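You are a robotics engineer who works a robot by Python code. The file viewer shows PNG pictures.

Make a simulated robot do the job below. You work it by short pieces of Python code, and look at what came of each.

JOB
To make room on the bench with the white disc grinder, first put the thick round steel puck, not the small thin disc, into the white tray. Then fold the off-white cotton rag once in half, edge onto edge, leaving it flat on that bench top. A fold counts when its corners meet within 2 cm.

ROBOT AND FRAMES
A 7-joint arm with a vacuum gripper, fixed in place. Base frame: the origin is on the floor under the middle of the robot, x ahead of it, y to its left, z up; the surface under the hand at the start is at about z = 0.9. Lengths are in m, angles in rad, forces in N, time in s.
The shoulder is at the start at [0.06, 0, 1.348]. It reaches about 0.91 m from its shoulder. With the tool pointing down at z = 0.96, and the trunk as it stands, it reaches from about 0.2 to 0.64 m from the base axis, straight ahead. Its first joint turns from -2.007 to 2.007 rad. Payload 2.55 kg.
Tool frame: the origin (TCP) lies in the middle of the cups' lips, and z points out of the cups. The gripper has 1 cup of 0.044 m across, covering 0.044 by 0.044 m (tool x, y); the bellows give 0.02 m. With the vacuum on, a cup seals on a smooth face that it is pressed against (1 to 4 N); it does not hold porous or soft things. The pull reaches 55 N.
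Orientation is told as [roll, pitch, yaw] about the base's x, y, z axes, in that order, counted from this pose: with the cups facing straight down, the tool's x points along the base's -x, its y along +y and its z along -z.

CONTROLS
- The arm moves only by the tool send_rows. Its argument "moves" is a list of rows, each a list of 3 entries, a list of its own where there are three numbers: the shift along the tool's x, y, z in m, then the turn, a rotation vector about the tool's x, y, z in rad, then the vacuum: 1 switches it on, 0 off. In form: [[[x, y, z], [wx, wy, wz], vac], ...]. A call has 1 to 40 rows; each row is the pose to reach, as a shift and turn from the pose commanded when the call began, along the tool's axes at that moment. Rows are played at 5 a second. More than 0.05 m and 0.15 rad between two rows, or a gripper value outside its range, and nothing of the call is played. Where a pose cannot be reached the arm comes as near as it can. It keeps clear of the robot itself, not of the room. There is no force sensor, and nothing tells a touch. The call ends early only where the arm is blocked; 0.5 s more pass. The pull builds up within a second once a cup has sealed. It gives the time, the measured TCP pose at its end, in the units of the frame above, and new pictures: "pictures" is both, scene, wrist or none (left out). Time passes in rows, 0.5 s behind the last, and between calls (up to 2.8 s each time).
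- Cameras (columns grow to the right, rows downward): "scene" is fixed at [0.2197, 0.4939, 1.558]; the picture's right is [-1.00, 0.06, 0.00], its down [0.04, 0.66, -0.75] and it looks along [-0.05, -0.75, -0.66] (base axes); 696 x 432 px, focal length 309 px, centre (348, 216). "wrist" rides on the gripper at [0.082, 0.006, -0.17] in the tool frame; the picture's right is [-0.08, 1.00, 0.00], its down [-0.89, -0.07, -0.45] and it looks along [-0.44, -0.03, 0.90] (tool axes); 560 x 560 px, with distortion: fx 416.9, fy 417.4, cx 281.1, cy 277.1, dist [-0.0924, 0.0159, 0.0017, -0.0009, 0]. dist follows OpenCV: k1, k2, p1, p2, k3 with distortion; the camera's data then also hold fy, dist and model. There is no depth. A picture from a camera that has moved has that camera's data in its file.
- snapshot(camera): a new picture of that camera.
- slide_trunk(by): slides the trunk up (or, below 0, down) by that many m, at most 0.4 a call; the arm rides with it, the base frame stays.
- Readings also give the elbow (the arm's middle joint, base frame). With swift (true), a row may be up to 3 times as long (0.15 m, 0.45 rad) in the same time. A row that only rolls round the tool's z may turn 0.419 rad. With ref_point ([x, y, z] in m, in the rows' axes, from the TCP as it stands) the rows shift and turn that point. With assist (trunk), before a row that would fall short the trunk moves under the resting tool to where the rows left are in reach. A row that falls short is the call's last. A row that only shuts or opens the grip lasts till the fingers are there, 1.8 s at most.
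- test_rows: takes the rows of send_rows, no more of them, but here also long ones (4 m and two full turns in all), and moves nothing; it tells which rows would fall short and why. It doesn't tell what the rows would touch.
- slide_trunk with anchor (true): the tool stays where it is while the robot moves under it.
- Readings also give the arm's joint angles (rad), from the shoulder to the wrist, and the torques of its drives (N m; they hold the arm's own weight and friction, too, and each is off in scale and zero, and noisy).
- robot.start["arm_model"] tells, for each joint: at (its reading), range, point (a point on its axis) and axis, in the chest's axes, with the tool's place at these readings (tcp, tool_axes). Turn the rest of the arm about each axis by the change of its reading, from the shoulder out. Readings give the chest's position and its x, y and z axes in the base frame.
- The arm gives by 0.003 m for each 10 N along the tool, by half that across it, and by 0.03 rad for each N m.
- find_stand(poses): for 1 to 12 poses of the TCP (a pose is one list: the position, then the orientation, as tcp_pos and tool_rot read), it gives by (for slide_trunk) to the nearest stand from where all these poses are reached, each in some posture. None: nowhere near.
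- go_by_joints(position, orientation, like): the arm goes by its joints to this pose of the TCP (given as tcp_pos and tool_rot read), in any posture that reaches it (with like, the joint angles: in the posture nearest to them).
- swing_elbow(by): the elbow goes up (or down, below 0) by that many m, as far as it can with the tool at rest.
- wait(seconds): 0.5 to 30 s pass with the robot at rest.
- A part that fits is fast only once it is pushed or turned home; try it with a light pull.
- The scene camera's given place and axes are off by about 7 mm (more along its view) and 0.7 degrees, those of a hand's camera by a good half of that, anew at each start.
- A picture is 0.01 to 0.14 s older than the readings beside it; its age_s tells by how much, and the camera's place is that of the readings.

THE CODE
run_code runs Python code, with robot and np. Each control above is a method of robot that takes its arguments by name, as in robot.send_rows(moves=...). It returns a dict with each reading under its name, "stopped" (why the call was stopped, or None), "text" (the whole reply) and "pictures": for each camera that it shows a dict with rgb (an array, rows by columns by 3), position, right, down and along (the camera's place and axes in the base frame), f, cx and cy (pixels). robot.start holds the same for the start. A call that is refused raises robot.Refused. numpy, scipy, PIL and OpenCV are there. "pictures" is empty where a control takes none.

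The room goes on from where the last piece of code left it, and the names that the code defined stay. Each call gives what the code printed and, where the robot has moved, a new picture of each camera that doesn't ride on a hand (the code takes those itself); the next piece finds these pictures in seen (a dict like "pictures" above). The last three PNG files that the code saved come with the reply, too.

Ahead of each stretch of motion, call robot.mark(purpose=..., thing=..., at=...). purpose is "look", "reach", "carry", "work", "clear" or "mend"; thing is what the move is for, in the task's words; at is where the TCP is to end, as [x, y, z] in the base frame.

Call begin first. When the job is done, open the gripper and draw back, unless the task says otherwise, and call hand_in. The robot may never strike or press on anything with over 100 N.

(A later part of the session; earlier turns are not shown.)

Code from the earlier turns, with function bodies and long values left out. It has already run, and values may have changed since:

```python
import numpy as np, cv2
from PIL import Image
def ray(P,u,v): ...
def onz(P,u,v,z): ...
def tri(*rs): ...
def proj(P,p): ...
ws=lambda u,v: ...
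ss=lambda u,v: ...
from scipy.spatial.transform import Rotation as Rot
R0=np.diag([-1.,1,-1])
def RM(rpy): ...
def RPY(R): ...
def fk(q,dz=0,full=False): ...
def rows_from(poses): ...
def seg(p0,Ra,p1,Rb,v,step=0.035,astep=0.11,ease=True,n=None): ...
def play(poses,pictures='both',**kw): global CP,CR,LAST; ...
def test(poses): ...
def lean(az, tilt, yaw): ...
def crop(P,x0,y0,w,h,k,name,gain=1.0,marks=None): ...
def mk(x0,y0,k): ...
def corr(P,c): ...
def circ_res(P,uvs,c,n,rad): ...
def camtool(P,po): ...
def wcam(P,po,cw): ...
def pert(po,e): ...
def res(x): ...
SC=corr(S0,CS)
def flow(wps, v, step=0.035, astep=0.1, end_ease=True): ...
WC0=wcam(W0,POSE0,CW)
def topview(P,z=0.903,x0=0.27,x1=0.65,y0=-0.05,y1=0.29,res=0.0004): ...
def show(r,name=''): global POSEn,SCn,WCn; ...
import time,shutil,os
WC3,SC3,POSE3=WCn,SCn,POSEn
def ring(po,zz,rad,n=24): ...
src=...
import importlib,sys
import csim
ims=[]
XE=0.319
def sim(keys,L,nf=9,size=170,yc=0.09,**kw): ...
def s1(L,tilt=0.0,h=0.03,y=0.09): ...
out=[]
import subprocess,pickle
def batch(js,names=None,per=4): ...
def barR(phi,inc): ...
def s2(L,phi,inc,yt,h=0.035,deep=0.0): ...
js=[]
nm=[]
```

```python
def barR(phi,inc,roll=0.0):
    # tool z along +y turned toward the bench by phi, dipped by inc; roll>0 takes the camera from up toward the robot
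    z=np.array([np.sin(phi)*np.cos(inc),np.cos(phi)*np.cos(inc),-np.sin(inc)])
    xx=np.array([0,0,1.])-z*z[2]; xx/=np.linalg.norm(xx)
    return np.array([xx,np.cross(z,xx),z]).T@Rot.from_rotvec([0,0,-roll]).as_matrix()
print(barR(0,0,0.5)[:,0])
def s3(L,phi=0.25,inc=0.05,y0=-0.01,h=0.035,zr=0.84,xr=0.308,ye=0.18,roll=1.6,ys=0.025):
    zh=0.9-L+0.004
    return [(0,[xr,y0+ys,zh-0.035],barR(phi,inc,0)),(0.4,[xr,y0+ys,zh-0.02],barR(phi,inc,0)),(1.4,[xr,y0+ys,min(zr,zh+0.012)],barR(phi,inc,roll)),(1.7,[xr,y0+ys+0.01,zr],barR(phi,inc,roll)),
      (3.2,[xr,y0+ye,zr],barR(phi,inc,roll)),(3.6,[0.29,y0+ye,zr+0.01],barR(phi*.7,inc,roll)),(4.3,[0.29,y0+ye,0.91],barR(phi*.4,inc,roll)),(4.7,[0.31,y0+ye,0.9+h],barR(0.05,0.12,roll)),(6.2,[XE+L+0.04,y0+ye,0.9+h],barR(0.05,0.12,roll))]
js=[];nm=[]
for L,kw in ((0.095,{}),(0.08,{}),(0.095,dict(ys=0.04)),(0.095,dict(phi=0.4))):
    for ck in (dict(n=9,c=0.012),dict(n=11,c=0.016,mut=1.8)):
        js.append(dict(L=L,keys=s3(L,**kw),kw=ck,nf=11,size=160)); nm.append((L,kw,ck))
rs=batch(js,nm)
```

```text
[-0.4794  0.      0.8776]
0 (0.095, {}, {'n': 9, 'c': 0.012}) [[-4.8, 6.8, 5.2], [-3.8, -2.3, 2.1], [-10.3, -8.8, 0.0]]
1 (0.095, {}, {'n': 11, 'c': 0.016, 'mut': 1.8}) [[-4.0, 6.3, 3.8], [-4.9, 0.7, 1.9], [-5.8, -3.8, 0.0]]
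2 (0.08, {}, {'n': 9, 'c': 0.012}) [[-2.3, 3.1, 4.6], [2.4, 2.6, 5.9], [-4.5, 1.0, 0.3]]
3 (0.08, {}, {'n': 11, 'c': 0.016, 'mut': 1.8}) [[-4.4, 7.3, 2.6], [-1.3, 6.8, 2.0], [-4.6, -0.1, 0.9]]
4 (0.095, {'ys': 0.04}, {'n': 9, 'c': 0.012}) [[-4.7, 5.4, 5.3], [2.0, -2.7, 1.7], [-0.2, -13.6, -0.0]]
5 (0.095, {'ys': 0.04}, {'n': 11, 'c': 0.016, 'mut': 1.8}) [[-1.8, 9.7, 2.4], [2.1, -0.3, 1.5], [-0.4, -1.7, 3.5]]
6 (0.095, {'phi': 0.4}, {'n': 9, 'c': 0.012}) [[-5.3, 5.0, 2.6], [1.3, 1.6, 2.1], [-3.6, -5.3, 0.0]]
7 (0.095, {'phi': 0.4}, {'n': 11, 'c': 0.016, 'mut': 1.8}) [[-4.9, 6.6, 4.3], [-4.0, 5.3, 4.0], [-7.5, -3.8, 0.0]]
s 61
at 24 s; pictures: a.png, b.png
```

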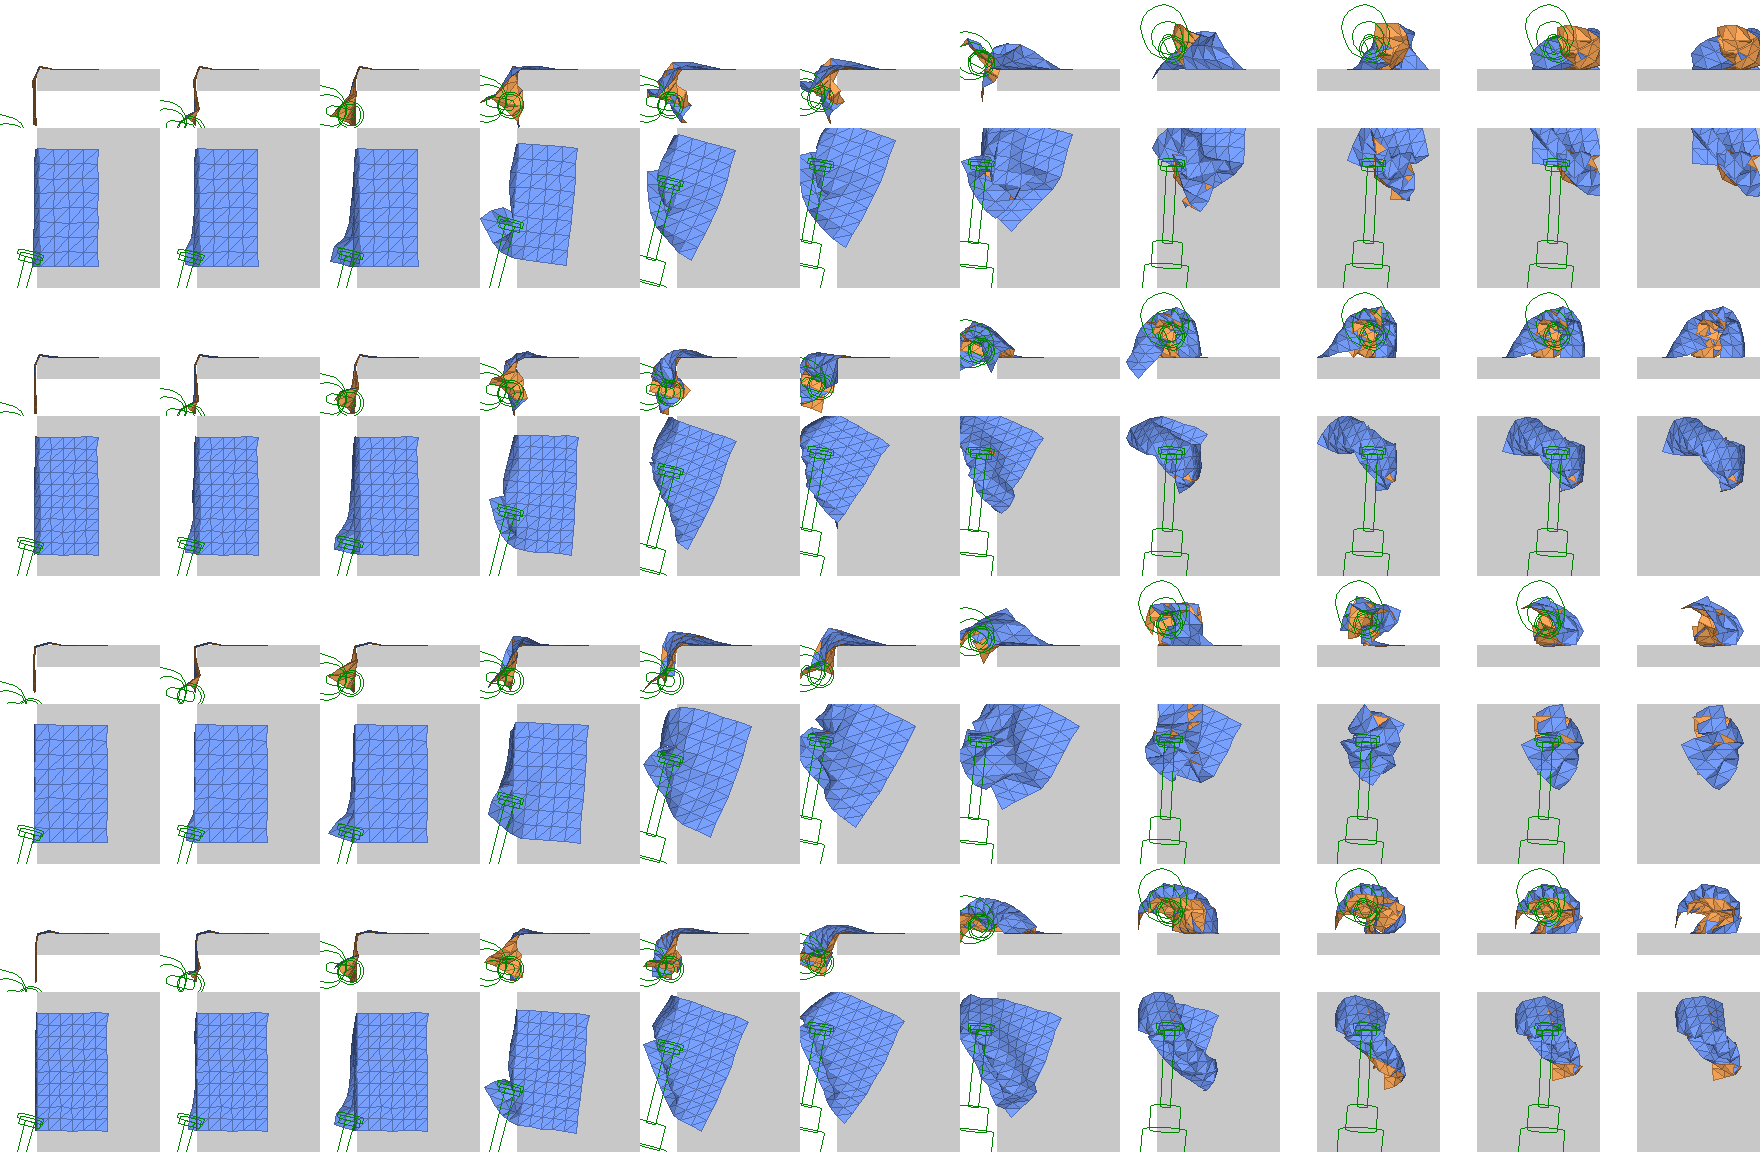

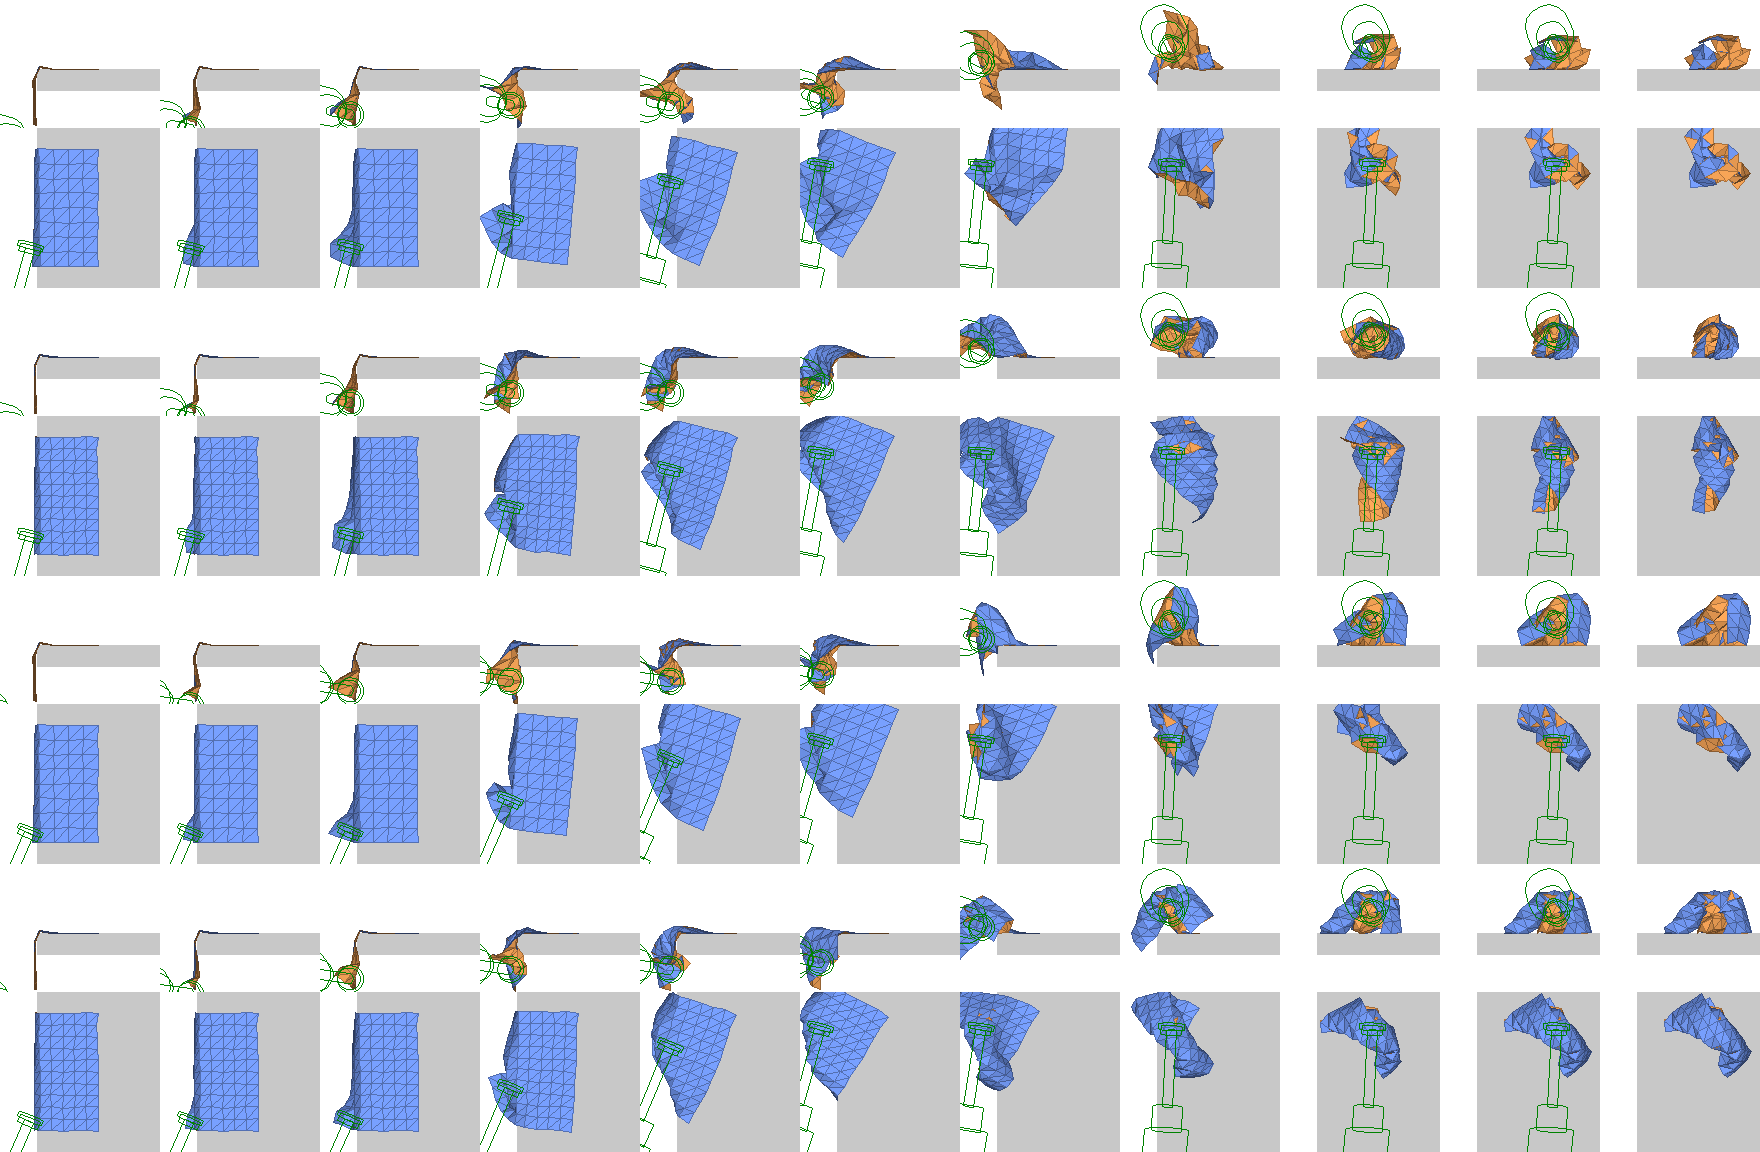

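```python
from scipy.signal import lfilter
def lagged(rows,p0,tau=0.07):
    # rows at 5 Hz -> smoothed path
    tt=np.arange(0,0.2*len(rows)+0.6,0.01); P=np.array([p0]+list(rows),float); ts=0.2*np.arange(len(P))
    Y=np.stack([np.interp(tt,ts,P[:,i]) for i in range(3)],1)-p0; a=0.01/tau
    for k in range(2): Y=lfilter([a],[1,a-1],Y,axis=0)
    return tt,Y+p0
js=[];nm=[]
for L,rows,tau in ((0.1,[0.15],0.03),(0.1,[0.15,0.0],0.03)):
    p0=np.array([XE+0.198-L-0.005,0.09,0.9015]); tt,Y=lagged([p0+[d,0,0] for d in rows],p0,tau)
    keys=[(0,p0+[0,0,0.004],R0),(0.1,p0,R0)]+[(0.15+t,y-[0.03*0,0,0],R0) for t,y in zip(tt[:45],Y[:45])]
    js.append(dict(L=L,keys=keys,kw=dict(n=9,c=0.012,damp=1.0),nf=14,size=125)); nm.append((L,rows,tau))
def s4(L,y=0.09,phi=0.2,rollA=-0.8,rollB=2.6,h=0.03):
    xa=XE-0.0235
    return [(0,[xa-0.02,y,0.872],barR(phi,0,rollA)),(0.4,[xa,y,0.872],barR(phi,0,rollA)),(2.6,[xa,y,0.892],barR(phi,0,(rollA+rollB)/2+0.6)),(3.4,[xa,y,0.9],barR(phi,0,rollB)),(3.9,[xa+0.01,y,0.9+h],barR(phi/2,0.1,rollB)),(5.3,[XE+L+0.04,y,0.9+h],barR(0.05,0.12,rollB))]
for L in (0.07,0.095):
    for ck in (dict(n=9,c=0.012),dict(n=11,c=0.016,mut=1.8)):
        js.append(dict(L=L,keys=s4(L),kw=ck,nf=14,size=125)); nm.append((L,ck))
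rs=batch(js,nm,per=6)
```

```text
0 (0.1, [0.15], 0.03) [[-10.1, 0.0, -10.0], [-9.8, -0.0, -10.1], [-9.9, 0.0, -10.1]]
1 (0.1, [0.15, 0.0], 0.03) [[-10.1, 0.0, -10.1], [-9.7, -0.0, -10.1], [-9.9, 0.0, -10.1]]
2 (0.07, {'n': 9, 'c': 0.012}) [[-13.5, -0.0, -6.8], [-13.5, -0.1, -6.9], [-13.2, -0.1, -7.0]]
3 (0.07, {'n': 11, 'c': 0.016, 'mut': 1.8}) [[-15.8, 1.9, -0.0], [-11.8, -2.2, -0.0], [-14.6, -5.0, -0.0]]
4 (0.095, {'n': 9, 'c': 0.012}) [[-10.5, -0.2, -9.5], [-10.4, -0.3, -9.9], [-10.2, -0.2, -10.1]]
5 (0.095, {'n': 11, 'c': 0.016, 'mut': 1.8}) [[-6.5, 1.3, 0.0], [-5.3, -1.2, 0.0], [-8.4, -5.1, 0.0]]
s 30
at 24 s; pictures: a.png
```

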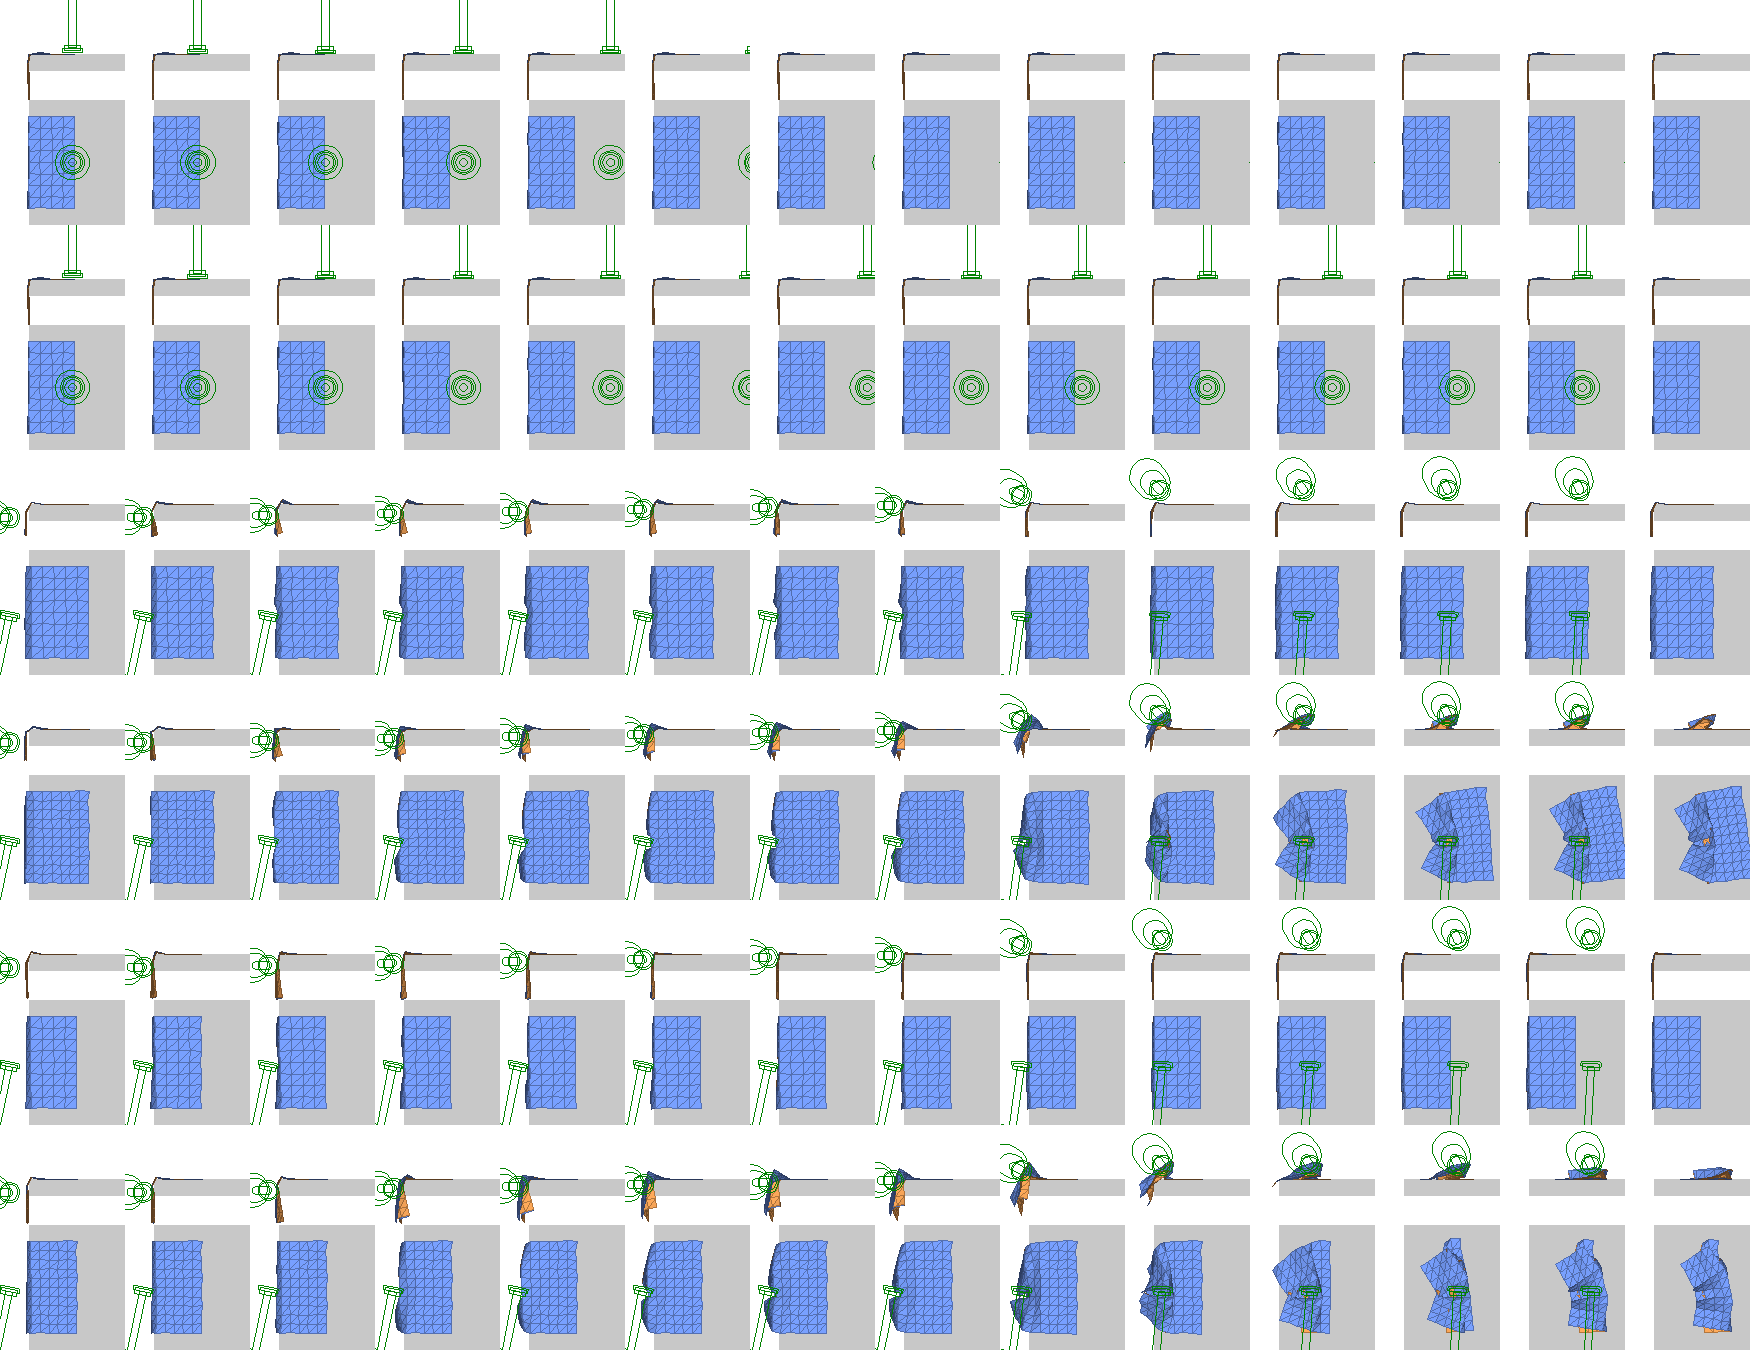

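```python
s_=open('csim.py').read()
s_=s_.replace("s.side=np.zeros((N,len(T)))","s.side=np.zeros((N,len(T))); s.pin=None; s.notool=False",1)
s_=s_.replace("d,_=s.tsdf(q,p0,Ra); itl=np.nonzero(d<0.006)[0];","d,_=s.tsdf(q,p0,Ra); itl=np.nonzero(d<(-1 if s.notool else 0.006))[0];")
s_=s_.replace("                s.v=v+f*dt;","""                if s.pin is not None and traj is not None:
                    pi,po=s.pin; f[pi]+=-2e5*(x[pi]-(p0+vt*k*dt+po@(Ra+(Rb-Ra)*k/10).T))-300*(v[pi]-vt)
                s.v=v+f*dt;""")
open('csim.py','w').write(s_); importlib.reload(csim)
w_=open('work.py').read()
w_=w_.replace("    cl.run(tr,T+0.5,sn,every=(T+0.3)/(nf-2));","""    if 'pin' in j:
        pi=np.array(j['pin']); p0,Ra=tr(0); cl.pin=(pi,(cl.x[pi]-p0)@Ra); cl.notool=True; cl.parts=np.array([[0.003,-0.003,0.003]])
        if j.get('snap'): cl.pin=(pi,cl.pin[1]*0)
    cl.run(tr,T+0.1,sn,every=(T+0.05)/(nf-2)); cl.pin=None; cl.run(None,0.5);""")
open('work.py','w').write(w_)
js=[];nm=[]
for L,rows,tau in ((0.1,[0.15],0.03),(0.1,[0.1,0.0],0.02)):
    p0=np.array([XE+0.198-L-0.005,0.09,0.9015]); tt,Y=lagged([p0+[d,0,0] for d in rows],p0,tau)
    keys=[(0,p0,R0)]+[(0.1+t,y,R0) for t,y in zip(tt[:45],Y[:45])]
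    js.append(dict(L=L,keys=keys,kw=dict(n=9,c=0.012,damp=1.0),nf=14,size=125,pin=[8*9+3,8*9+4,8*9+5])); nm.append((L,rows,tau))
def arc(L,y,H,out=1.0):
    ks=[(0,[XE-0.008,y,0.9-L+0.004],R0)]
    for i,a in enumerate(np.linspace(-70,0,4)): ks.append((0.4+0.35*i,[XE-0.9*out*L*np.cos(np.radians(a)),y,0.9+0.9*L*np.sin(np.radians(a))],R0))
    xf=XE-L+0.198
    for i,a in enumerate(np.linspace(0,np.pi,9)[1:]): ks.append((1.45+0.25*(i+1),[(XE-0.9*out*L+xf)/2-(xf-XE+0.9*out*L)/2*np.cos(a),y,0.905+H*np.sin(a)],R0))
    return ks
for L,jj,H in ((0.05,4,0.08),(0.05,4,0.04),(0.05,8,0.07),(0.05,6,0.07)):
    js.append(dict(L=L,keys=arc(L,-0.009+jj*0.198/8,H),kw=dict(n=9,c=0.012),nf=14,size=125,pin=[jj],snap=True)); nm.append((L,jj,H))
rs=batch(js,nm,per=6)
```

```text
Traceback (most recent call last):
  File "code30", line 8, in <module>
    open('csim.py','w').write(s_); importlib.reload(csim)
                                   ~~~~~~~~~~~~~~~~^^^^^^
ImportError: module csim not in sys.modules
at 24 s; pictures: none, as the robot has not moved
```

```python
w_=open('work.py').read()
w_=w_.replace("    cl.run(tr,T+0.5,sn,every=(T+0.3)/(nf-2));","""    if 'pin' in j:
        pi=np.array(j['pin']); p0,Ra=tr(0); cl.pin=(pi,(cl.x[pi]-p0)@Ra); cl.notool=True; cl.parts=np.array([[0.003,-0.003,0.003]])
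        if j.get('snap'): cl.pin=(pi,cl.pin[1]*0)
    cl.run(tr,T+0.1,sn,every=(T+0.05)/(nf-2)); cl.pin=None; cl.run(None,0.5);""")
open('work.py','w').write(w_)
js=[];nm=[]
for L,rows,tau in ((0.1,[0.15],0.03),(0.1,[0.1,0.0],0.02)):
    p0=np.array([XE+0.198-L-0.005,0.09,0.9015]); tt,Y=lagged([p0+[d,0,0] for d in rows],p0,tau)
    keys=[(0,p0,R0)]+[(0.1+t,y,R0) for t,y in zip(tt[:45],Y[:45])]
    js.append(dict(L=L,keys=keys,kw=dict(n=9,c=0.012,damp=1.0),nf=14,size=125,pin=[8*9+3,8*9+4,8*9+5])); nm.append((L,rows,tau))
def arc(L,y,H,out=1.0):
    ks=[(0,[XE-0.008,y,0.9-L+0.004],R0)]
    for i,a in enumerate(np.linspace(-70,0,4)): ks.append((0.4+0.35*i,[XE-0.9*out*L*np.cos(np.radians(a)),y,0.9+0.9*L*np.sin(np.radians(a))],R0))
    xf=XE-L+0.198
    for i,a in enumerate(np.linspace(0,np.pi,9)[1:]): ks.append((1.45+0.25*(i+1),[(XE-0.9*out*L+xf)/2-(xf-XE+0.9*out*L)/2*np.cos(a),y,0.905+H*np.sin(a)],R0))
    return ks
for L,jj,H in ((0.05,4,0.08),(0.05,4,0.04),(0.05,8,0.07),(0.05,6,0.07)):
    js.append(dict(L=L,keys=arc(L,-0.009+jj*0.198/8,H),kw=dict(n=9,c=0.012),nf=14,size=125,pin=[jj],snap=True)); nm.append((L,jj,H))
rs=batch(js,nm,per=6)
```

```text
0 (0.1, [0.15], 0.03) [[0.6, 1.9, -0.0], [1.0, -2.6, -0.2], [2.4, -5.6, 0.0]]
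1 (0.1, [0.1, 0.0], 0.02) [[-10.2, -1.5, 0.0], [-7.5, -2.0, 0.3], [-7.6, -4.1, 1.4]]
2 (0.05, 4, 0.08) [[0.1, 0.2, 0.0], [0.1, 0.1, 0.2], [-4.9, -4.9, 0.4]]
3 (0.05, 4, 0.04) [[0.6, 7.2, 0.4], [-1.5, 0.2, 0.2], [-7.9, -5.7, 1.2]]
4 (0.05, 8, 0.07) [[-3.2, 0.3, 0.0], [-2.6, 0.0, 0.2], [-2.1, -0.0, 0.2]]
5 (0.05, 6, 0.07) [[0.1, 0.2, 0.0], [0.0, 0.1, 0.2], [-5.1, -4.8, 0.4]]
s 14
at 24 s; pictures: a.png
```

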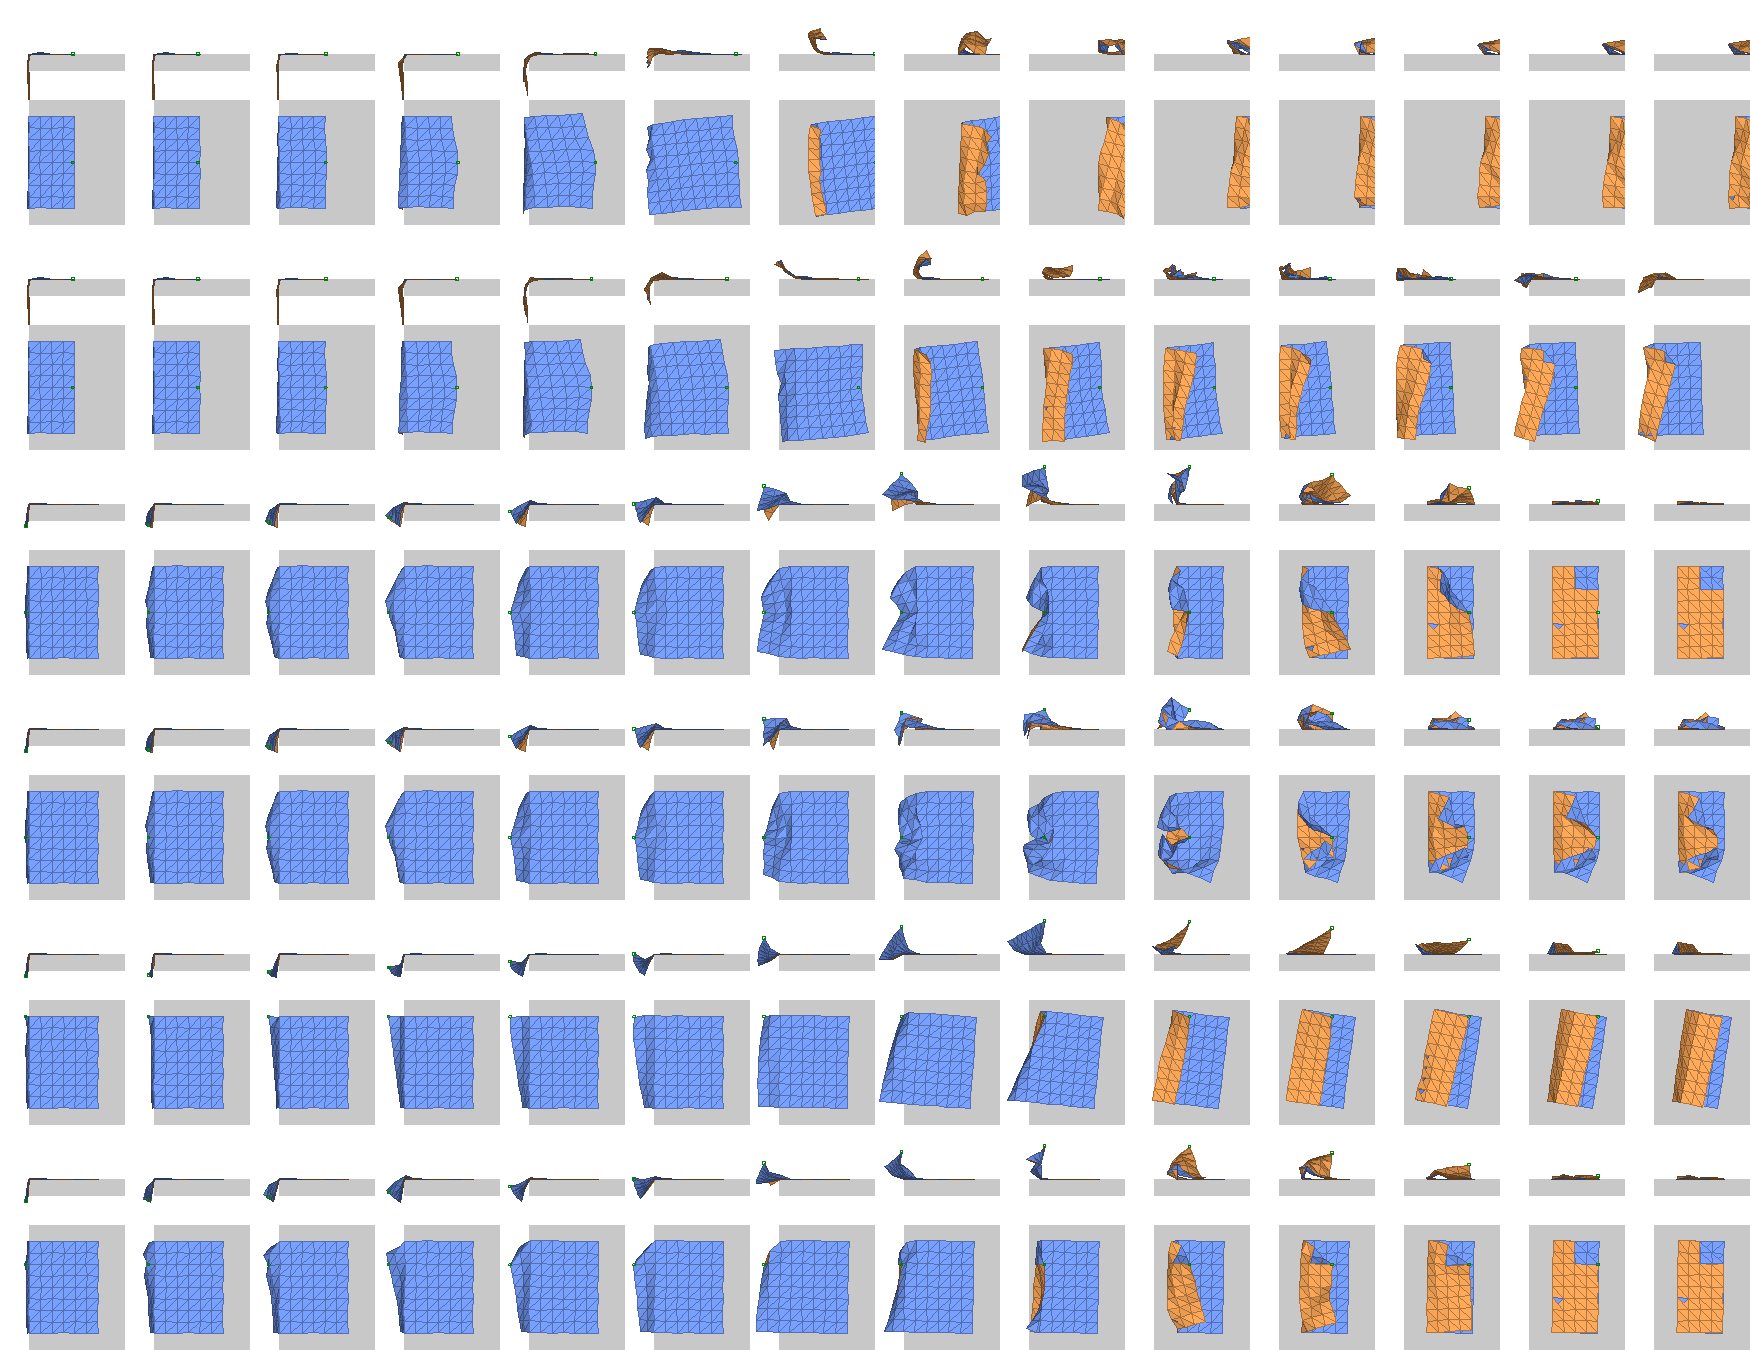

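```python
def s5(L,y=0.015,phi=0.25,h=0.05,r0=-0.6,r1=1.2,r2=2.4,r3=0.5,xo=0.28,dy=0.0,xend=None,phi2=None):
    zh=0.9-L+0.004; xr=0.308; phi2=phi if phi2 is None else phi2
    xe=XE+0.198-L+0.02 if xend is None else xend
    return [(0,[xr,y,zh-0.03],barR(phi,0.05,r0)),(0.2,[xr,y,zh-0.022],barR(phi,0.05,r0)),(1.2,[xr-0.008,y,zh+0.015],barR(phi,0.05,r1)),
      (2.0,[xo,y,0.885],barR(phi,0.05,(r1+r2)/2)),(2.8,[xo+0.02,y+dy*0.3,0.9+h],barR(phi2,0.1,r2)),(3.6,[0.37,y+dy*0.7,0.9+h+0.01],barR(phi2,0.12,r2)),(4.6,[xe,y+dy,0.93],barR(phi2,0.15,r3))]
js=[];nm=[]
for L,kw in ((0.08,{}),(0.08,dict(y=0.175)),(0.08,dict(y=0.175,phi=0.15,phi2=0.0))):
    for ck in (dict(n=9,c=0.012),dict(n=11,c=0.016,mut=1.8)):
        js.append(dict(L=L,keys=s5(L,**kw),kw=ck,nf=14,size=125)); nm.append((L,kw,ck))
rs=batch(js,nm,per=6)
```

```text
0 (0.08, {}, {'n': 9, 'c': 0.012}) [[-3.4, 2.0, 0.0], [-10.8, -4.1, -2.1], [-10.6, -6.2, -8.2]]
1 (0.08, {}, {'n': 11, 'c': 0.016, 'mut': 1.8}) [[1.4, -0.4, 0.0], [-6.3, -6.1, 1.1], [-12.4, -11.2, -1.7]]
2 (0.08, {'y': 0.175}, {'n': 9, 'c': 0.012}) [[-11.3, 0.3, -8.2], [-11.6, 0.3, -7.6], [-11.1, -3.8, -3.1]]
3 (0.08, {'y': 0.175}, {'n': 11, 'c': 0.016, 'mut': 1.8}) [[6.2, -0.8, 0.0], [7.1, -1.8, 0.0], [1.1, -6.6, 0.2]]
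4 (0.08, {'y': 0.175, 'phi': 0.15, 'phi2': 0.0}, {'n': 9, 'c': 0.012}) [[-12.0, 0.2, -8.0], [-12.3, 0.2, -7.8], [-12.7, -1.9, -5.2]]
5 (0.08, {'y': 0.175, 'phi': 0.15, 'phi2': 0.0}, {'n': 11, 'c': 0.016, 'mut': 1.8}) [[0.0, -0.2, -0.0], [3.1, -1.6, 0.0], [4.4, -1.8, 0.0]]
s 36
at 24 s; pictures: a.png
```

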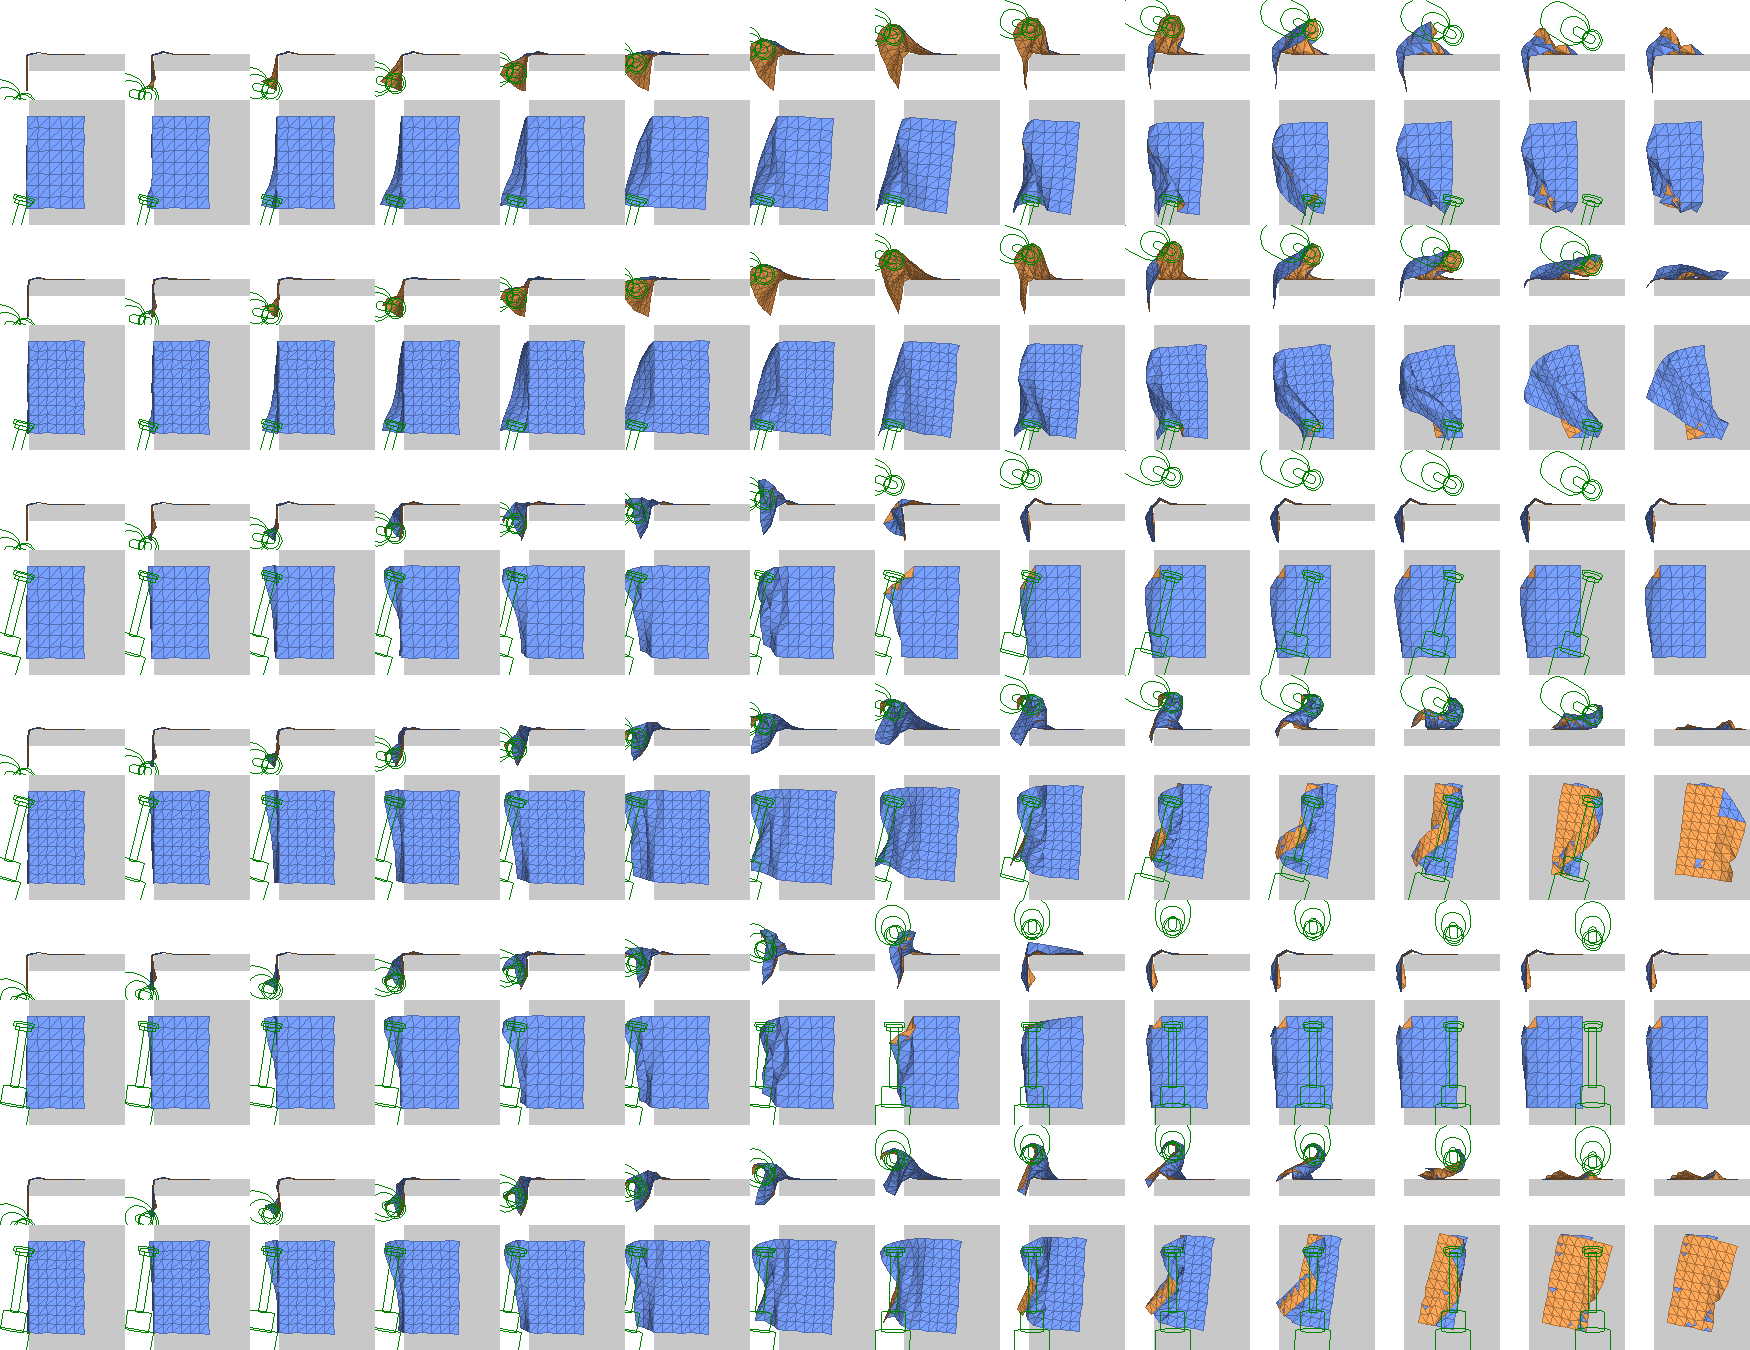

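```python
w_=open('work.py').read()
w_=w_.replace("        if j.get('snap')","        if j.get('keep'): cl.notool=False; cl.parts=csim.PARTS\n        if j.get('snap')")
w_=w_.replace("tr,T=csim.mktraj(j['keys'])","tr,T=csim.mktraj(j['keys'],j.get('sig',10))")
open('work.py','w').write(w_)
s_=open('csim.py').read().replace("def mktraj(keys):","def mktraj(keys,sig=10):").replace("gaussian_filter1d(P,10,","gaussian_filter1d(P,sig,")
s_=s_.replace("o=np.array([0.39,0.09,0.91]); sc=size/0.27","o=np.array([0.43,0.09,0.91]); sc=size/0.34")
open('csim.py','w').write(s_)
def armpath(rows,p0,taus):
    tt=np.arange(0,0.2*len(rows)+0.5,0.005); P=np.array([p0]+list(rows),float); ts=0.2*np.arange(len(P))
    Y=np.stack([np.interp(tt,ts,P[:,i]) for i in range(3)],1)-p0
    for tau in taus:
        a=1-np.exp(-0.005/tau); Y=lfilter([a],[1,a-1],Y,axis=0)
    return tt,Y+p0
def whip(L,rows,taus,ck,nf=10,size=110):
    n=ck['n']; p0=np.array([XE+0.198-L-0.003,0.09,0.9028]); tt,Y=armpath([p0+[d,0,0] for d in rows],p0,taus)
    keys=[(t,y,R0) for t,y in zip(tt[::2],Y[::2])]; m=n//2
    return dict(L=L,keys=keys,kw=ck,nf=nf,size=size,pin=[(n-1)*n+m-1,(n-1)*n+m,(n-1)*n+m+1,(n-2)*n+m],keep=True,sig=1)
def finals(js,nm,cols=8):
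    pickle.dump(js,open('jobs.pkl','wb')); t0=time.time()
    o=subprocess.run([sys.executable,'work.py','jobs.pkl','res.pkl'],capture_output=True,text=True)
    if o.returncode: print(o.stderr[-1500:]); return
    rs=pickle.load(open('res.pkl','rb')); ims=[]
    for j,n_,r_ in zip(js,nm,rs):
        im=r_['im'][:,-j['size']:].copy()
        for i,tx in enumerate(n_): cv2.putText(im,str(tx),(2,11+11*i),0,0.36,(0,0,0),1)
        cv2.putText(im,str(r_['gaps'][:,0]),(2,im.shape[0]-4),0,0.36,(200,0,0),1); ims.append(im)
    while len(ims)%cols: ims.append(ims[0]*0)
    Image.fromarray(np.vstack([np.hstack(ims[i:i+cols]) for i in range(0,len(ims),cols)])).save('a.png'); print(round(time.time()-t0)); return rs
js=[];nm=[]
for taus in ((0.05,0.03),(0.12,0.03),(0.1,0.1)):
  for damp in (0.5,3):
    for L in (0.08,0.12):
      for rows in ([0.15],[0.15,0.3,0.15],[0.15,0.05],[0.15,0.22,0.1]):
        js.append(whip(L,rows,taus,dict(n=9,c=0.013,damp=damp),nf=3,size=150)); nm.append((f'{taus} d{damp}',f'L{L} {rows}'))
rs=finals(js,nm)
```

```text
71
at 24 s; pictures: a.png
```

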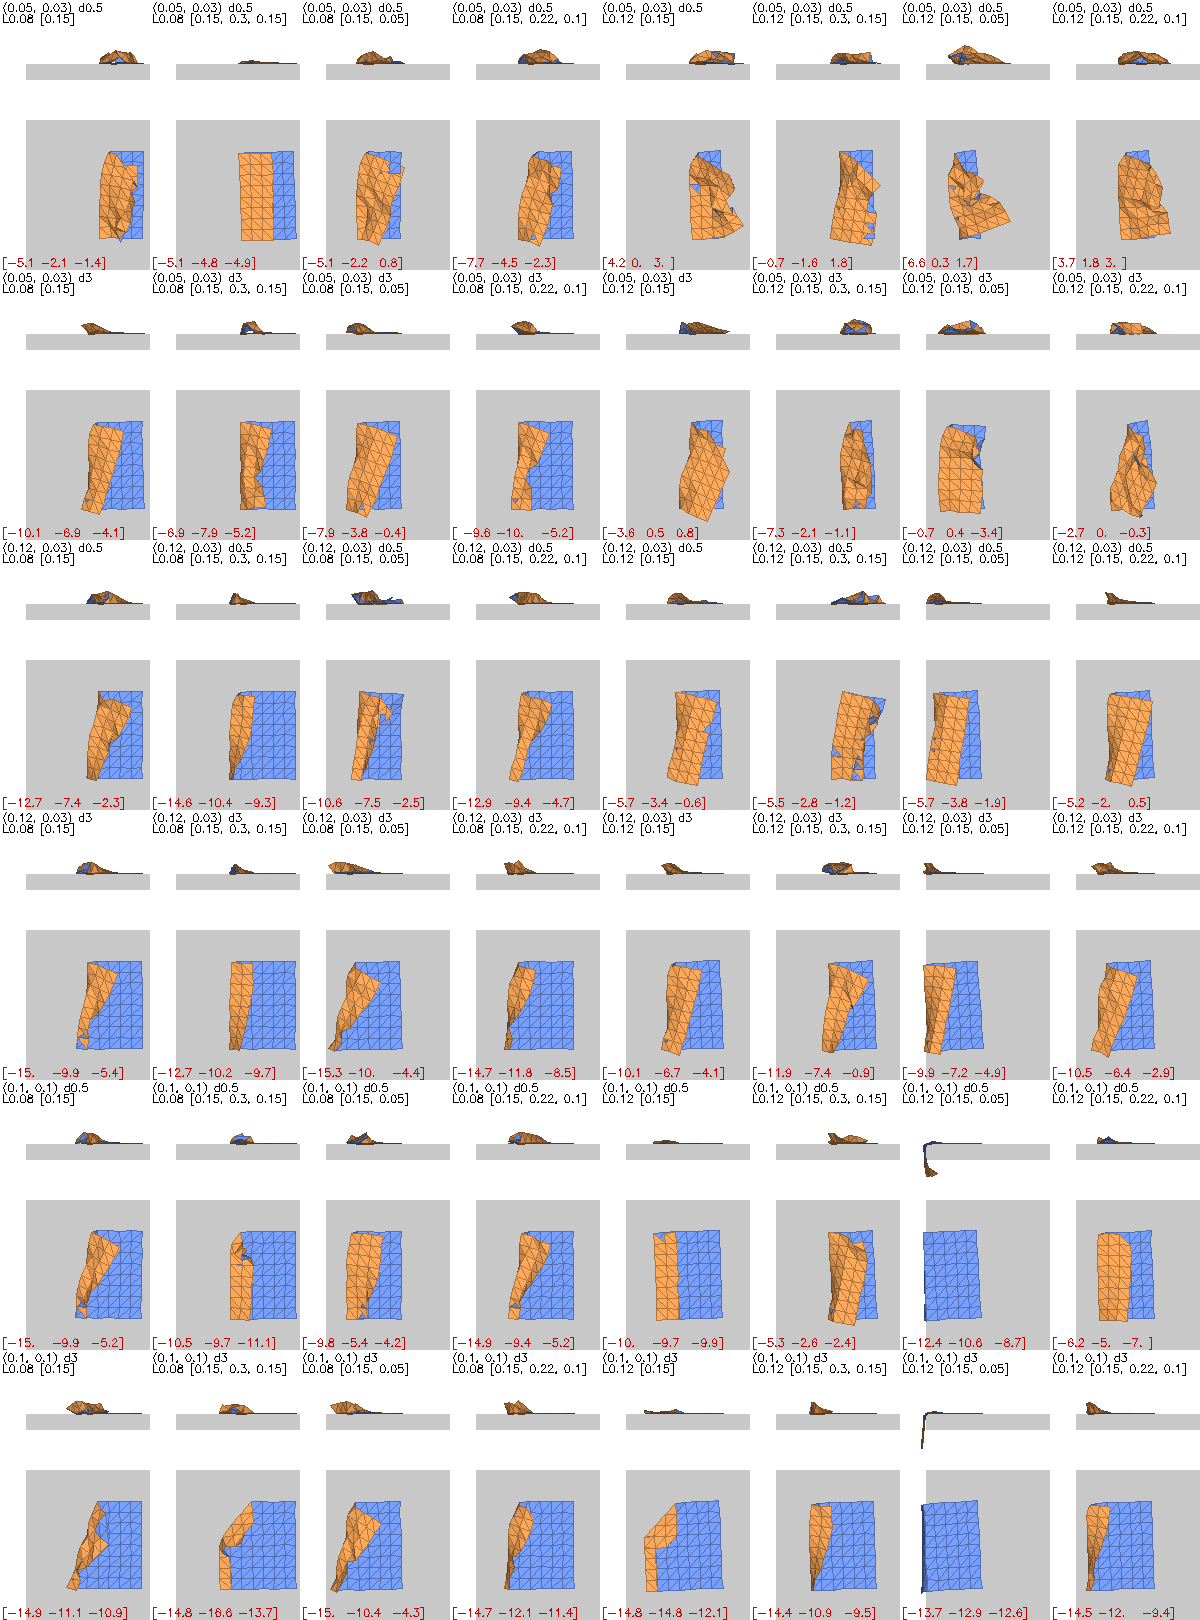

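```python
def onx(P,u,v,xv):
    o,d=ray(P,u,v); return o+d*(xv-o[0])/d[0]
cb_=mk(270,200,6); ca_=mk(0,40,3)
print('h2 +y end',onx(SC,*cb_(232,243),0.305),onx(SC,*cb_(240,108),0.305),onx(WC0,*ca_(163,205),0.305))
print('tray base corner',onz(WC3,*ws(205,918),0.902),onz(WC3,*ws(2,888),0.902),onz(WC3,*ws(232,1110),0.902),'rim',onz(WC3,*ws(170,1003),0.929))
def whip(L,rows,taus,ck,nf=10,size=110,ang=0.0,ins=0.005):
    n=ck['n']; p0=np.array([XE+0.198-L-ins,0.09,0.9028]); tt,Y=armpath([p0+[d*np.cos(ang),d*np.sin(ang),0] for d in rows],p0,taus)
    keys=[(t,y,R0) for t,y in zip(tt[::2],Y[::2])]; m=n//2
    return dict(L=L,keys=keys,kw=ck,nf=nf,size=size,pin=[(n-1)*n+m-1,(n-1)*n+m,(n-1)*n+m+1,(n-2)*n+m],keep=True,sig=1)
js=[];nm=[]
for L,rows in ((0.13,[0.15]),(0.13,[0.15,0.2]),(0.13,[0.15,0.22,0.13]),(0.15,[0.15,0.2]),(0.15,[0.15,0.24,0.16]),(0.11,[0.15])):
  for taus,ck in (((0.12,0.03),dict(n=9,c=0.013,damp=1)),((0.12,0.03),dict(n=9,c=0.013,damp=1,flip=True)),((0.12,0.03),dict(n=11,c=0.016,damp=1)),((0.12,0.03),dict(n=11,c=0.008,damp=1,flip=True)),
                  ((0.1,0.1),dict(n=9,c=0.013,damp=1)),((0.1,0.1),dict(n=11,c=0.016,damp=1,flip=True)),((0.06,0.04),dict(n=9,c=0.013,damp=1,flip=True)),((0.06,0.04),dict(n=11,c=0.016,damp=2))):
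        js.append(whip(L,rows,taus,ck,nf=3,size=150,ang=0.26)); nm.append((f'{taus} n{ck["n"]} c{ck["c"]}',f'L{L} {rows}'))
rs=finals(js,nm)
```

```text
h2 +y end [ 0.305  -0.2368  0.8282] [ 0.305  -0.3589  0.8209] [ 0.305  -0.1833  0.7678]
tray base corner [ 0.4879 -0.0354  0.902 ] [ 0.4699 -0.0906  0.902 ] [ 0.5832 -0.0624  0.902 ] rim [ 0.4876 -0.0347  0.929 ]
78
at 24 s; pictures: a.png
```

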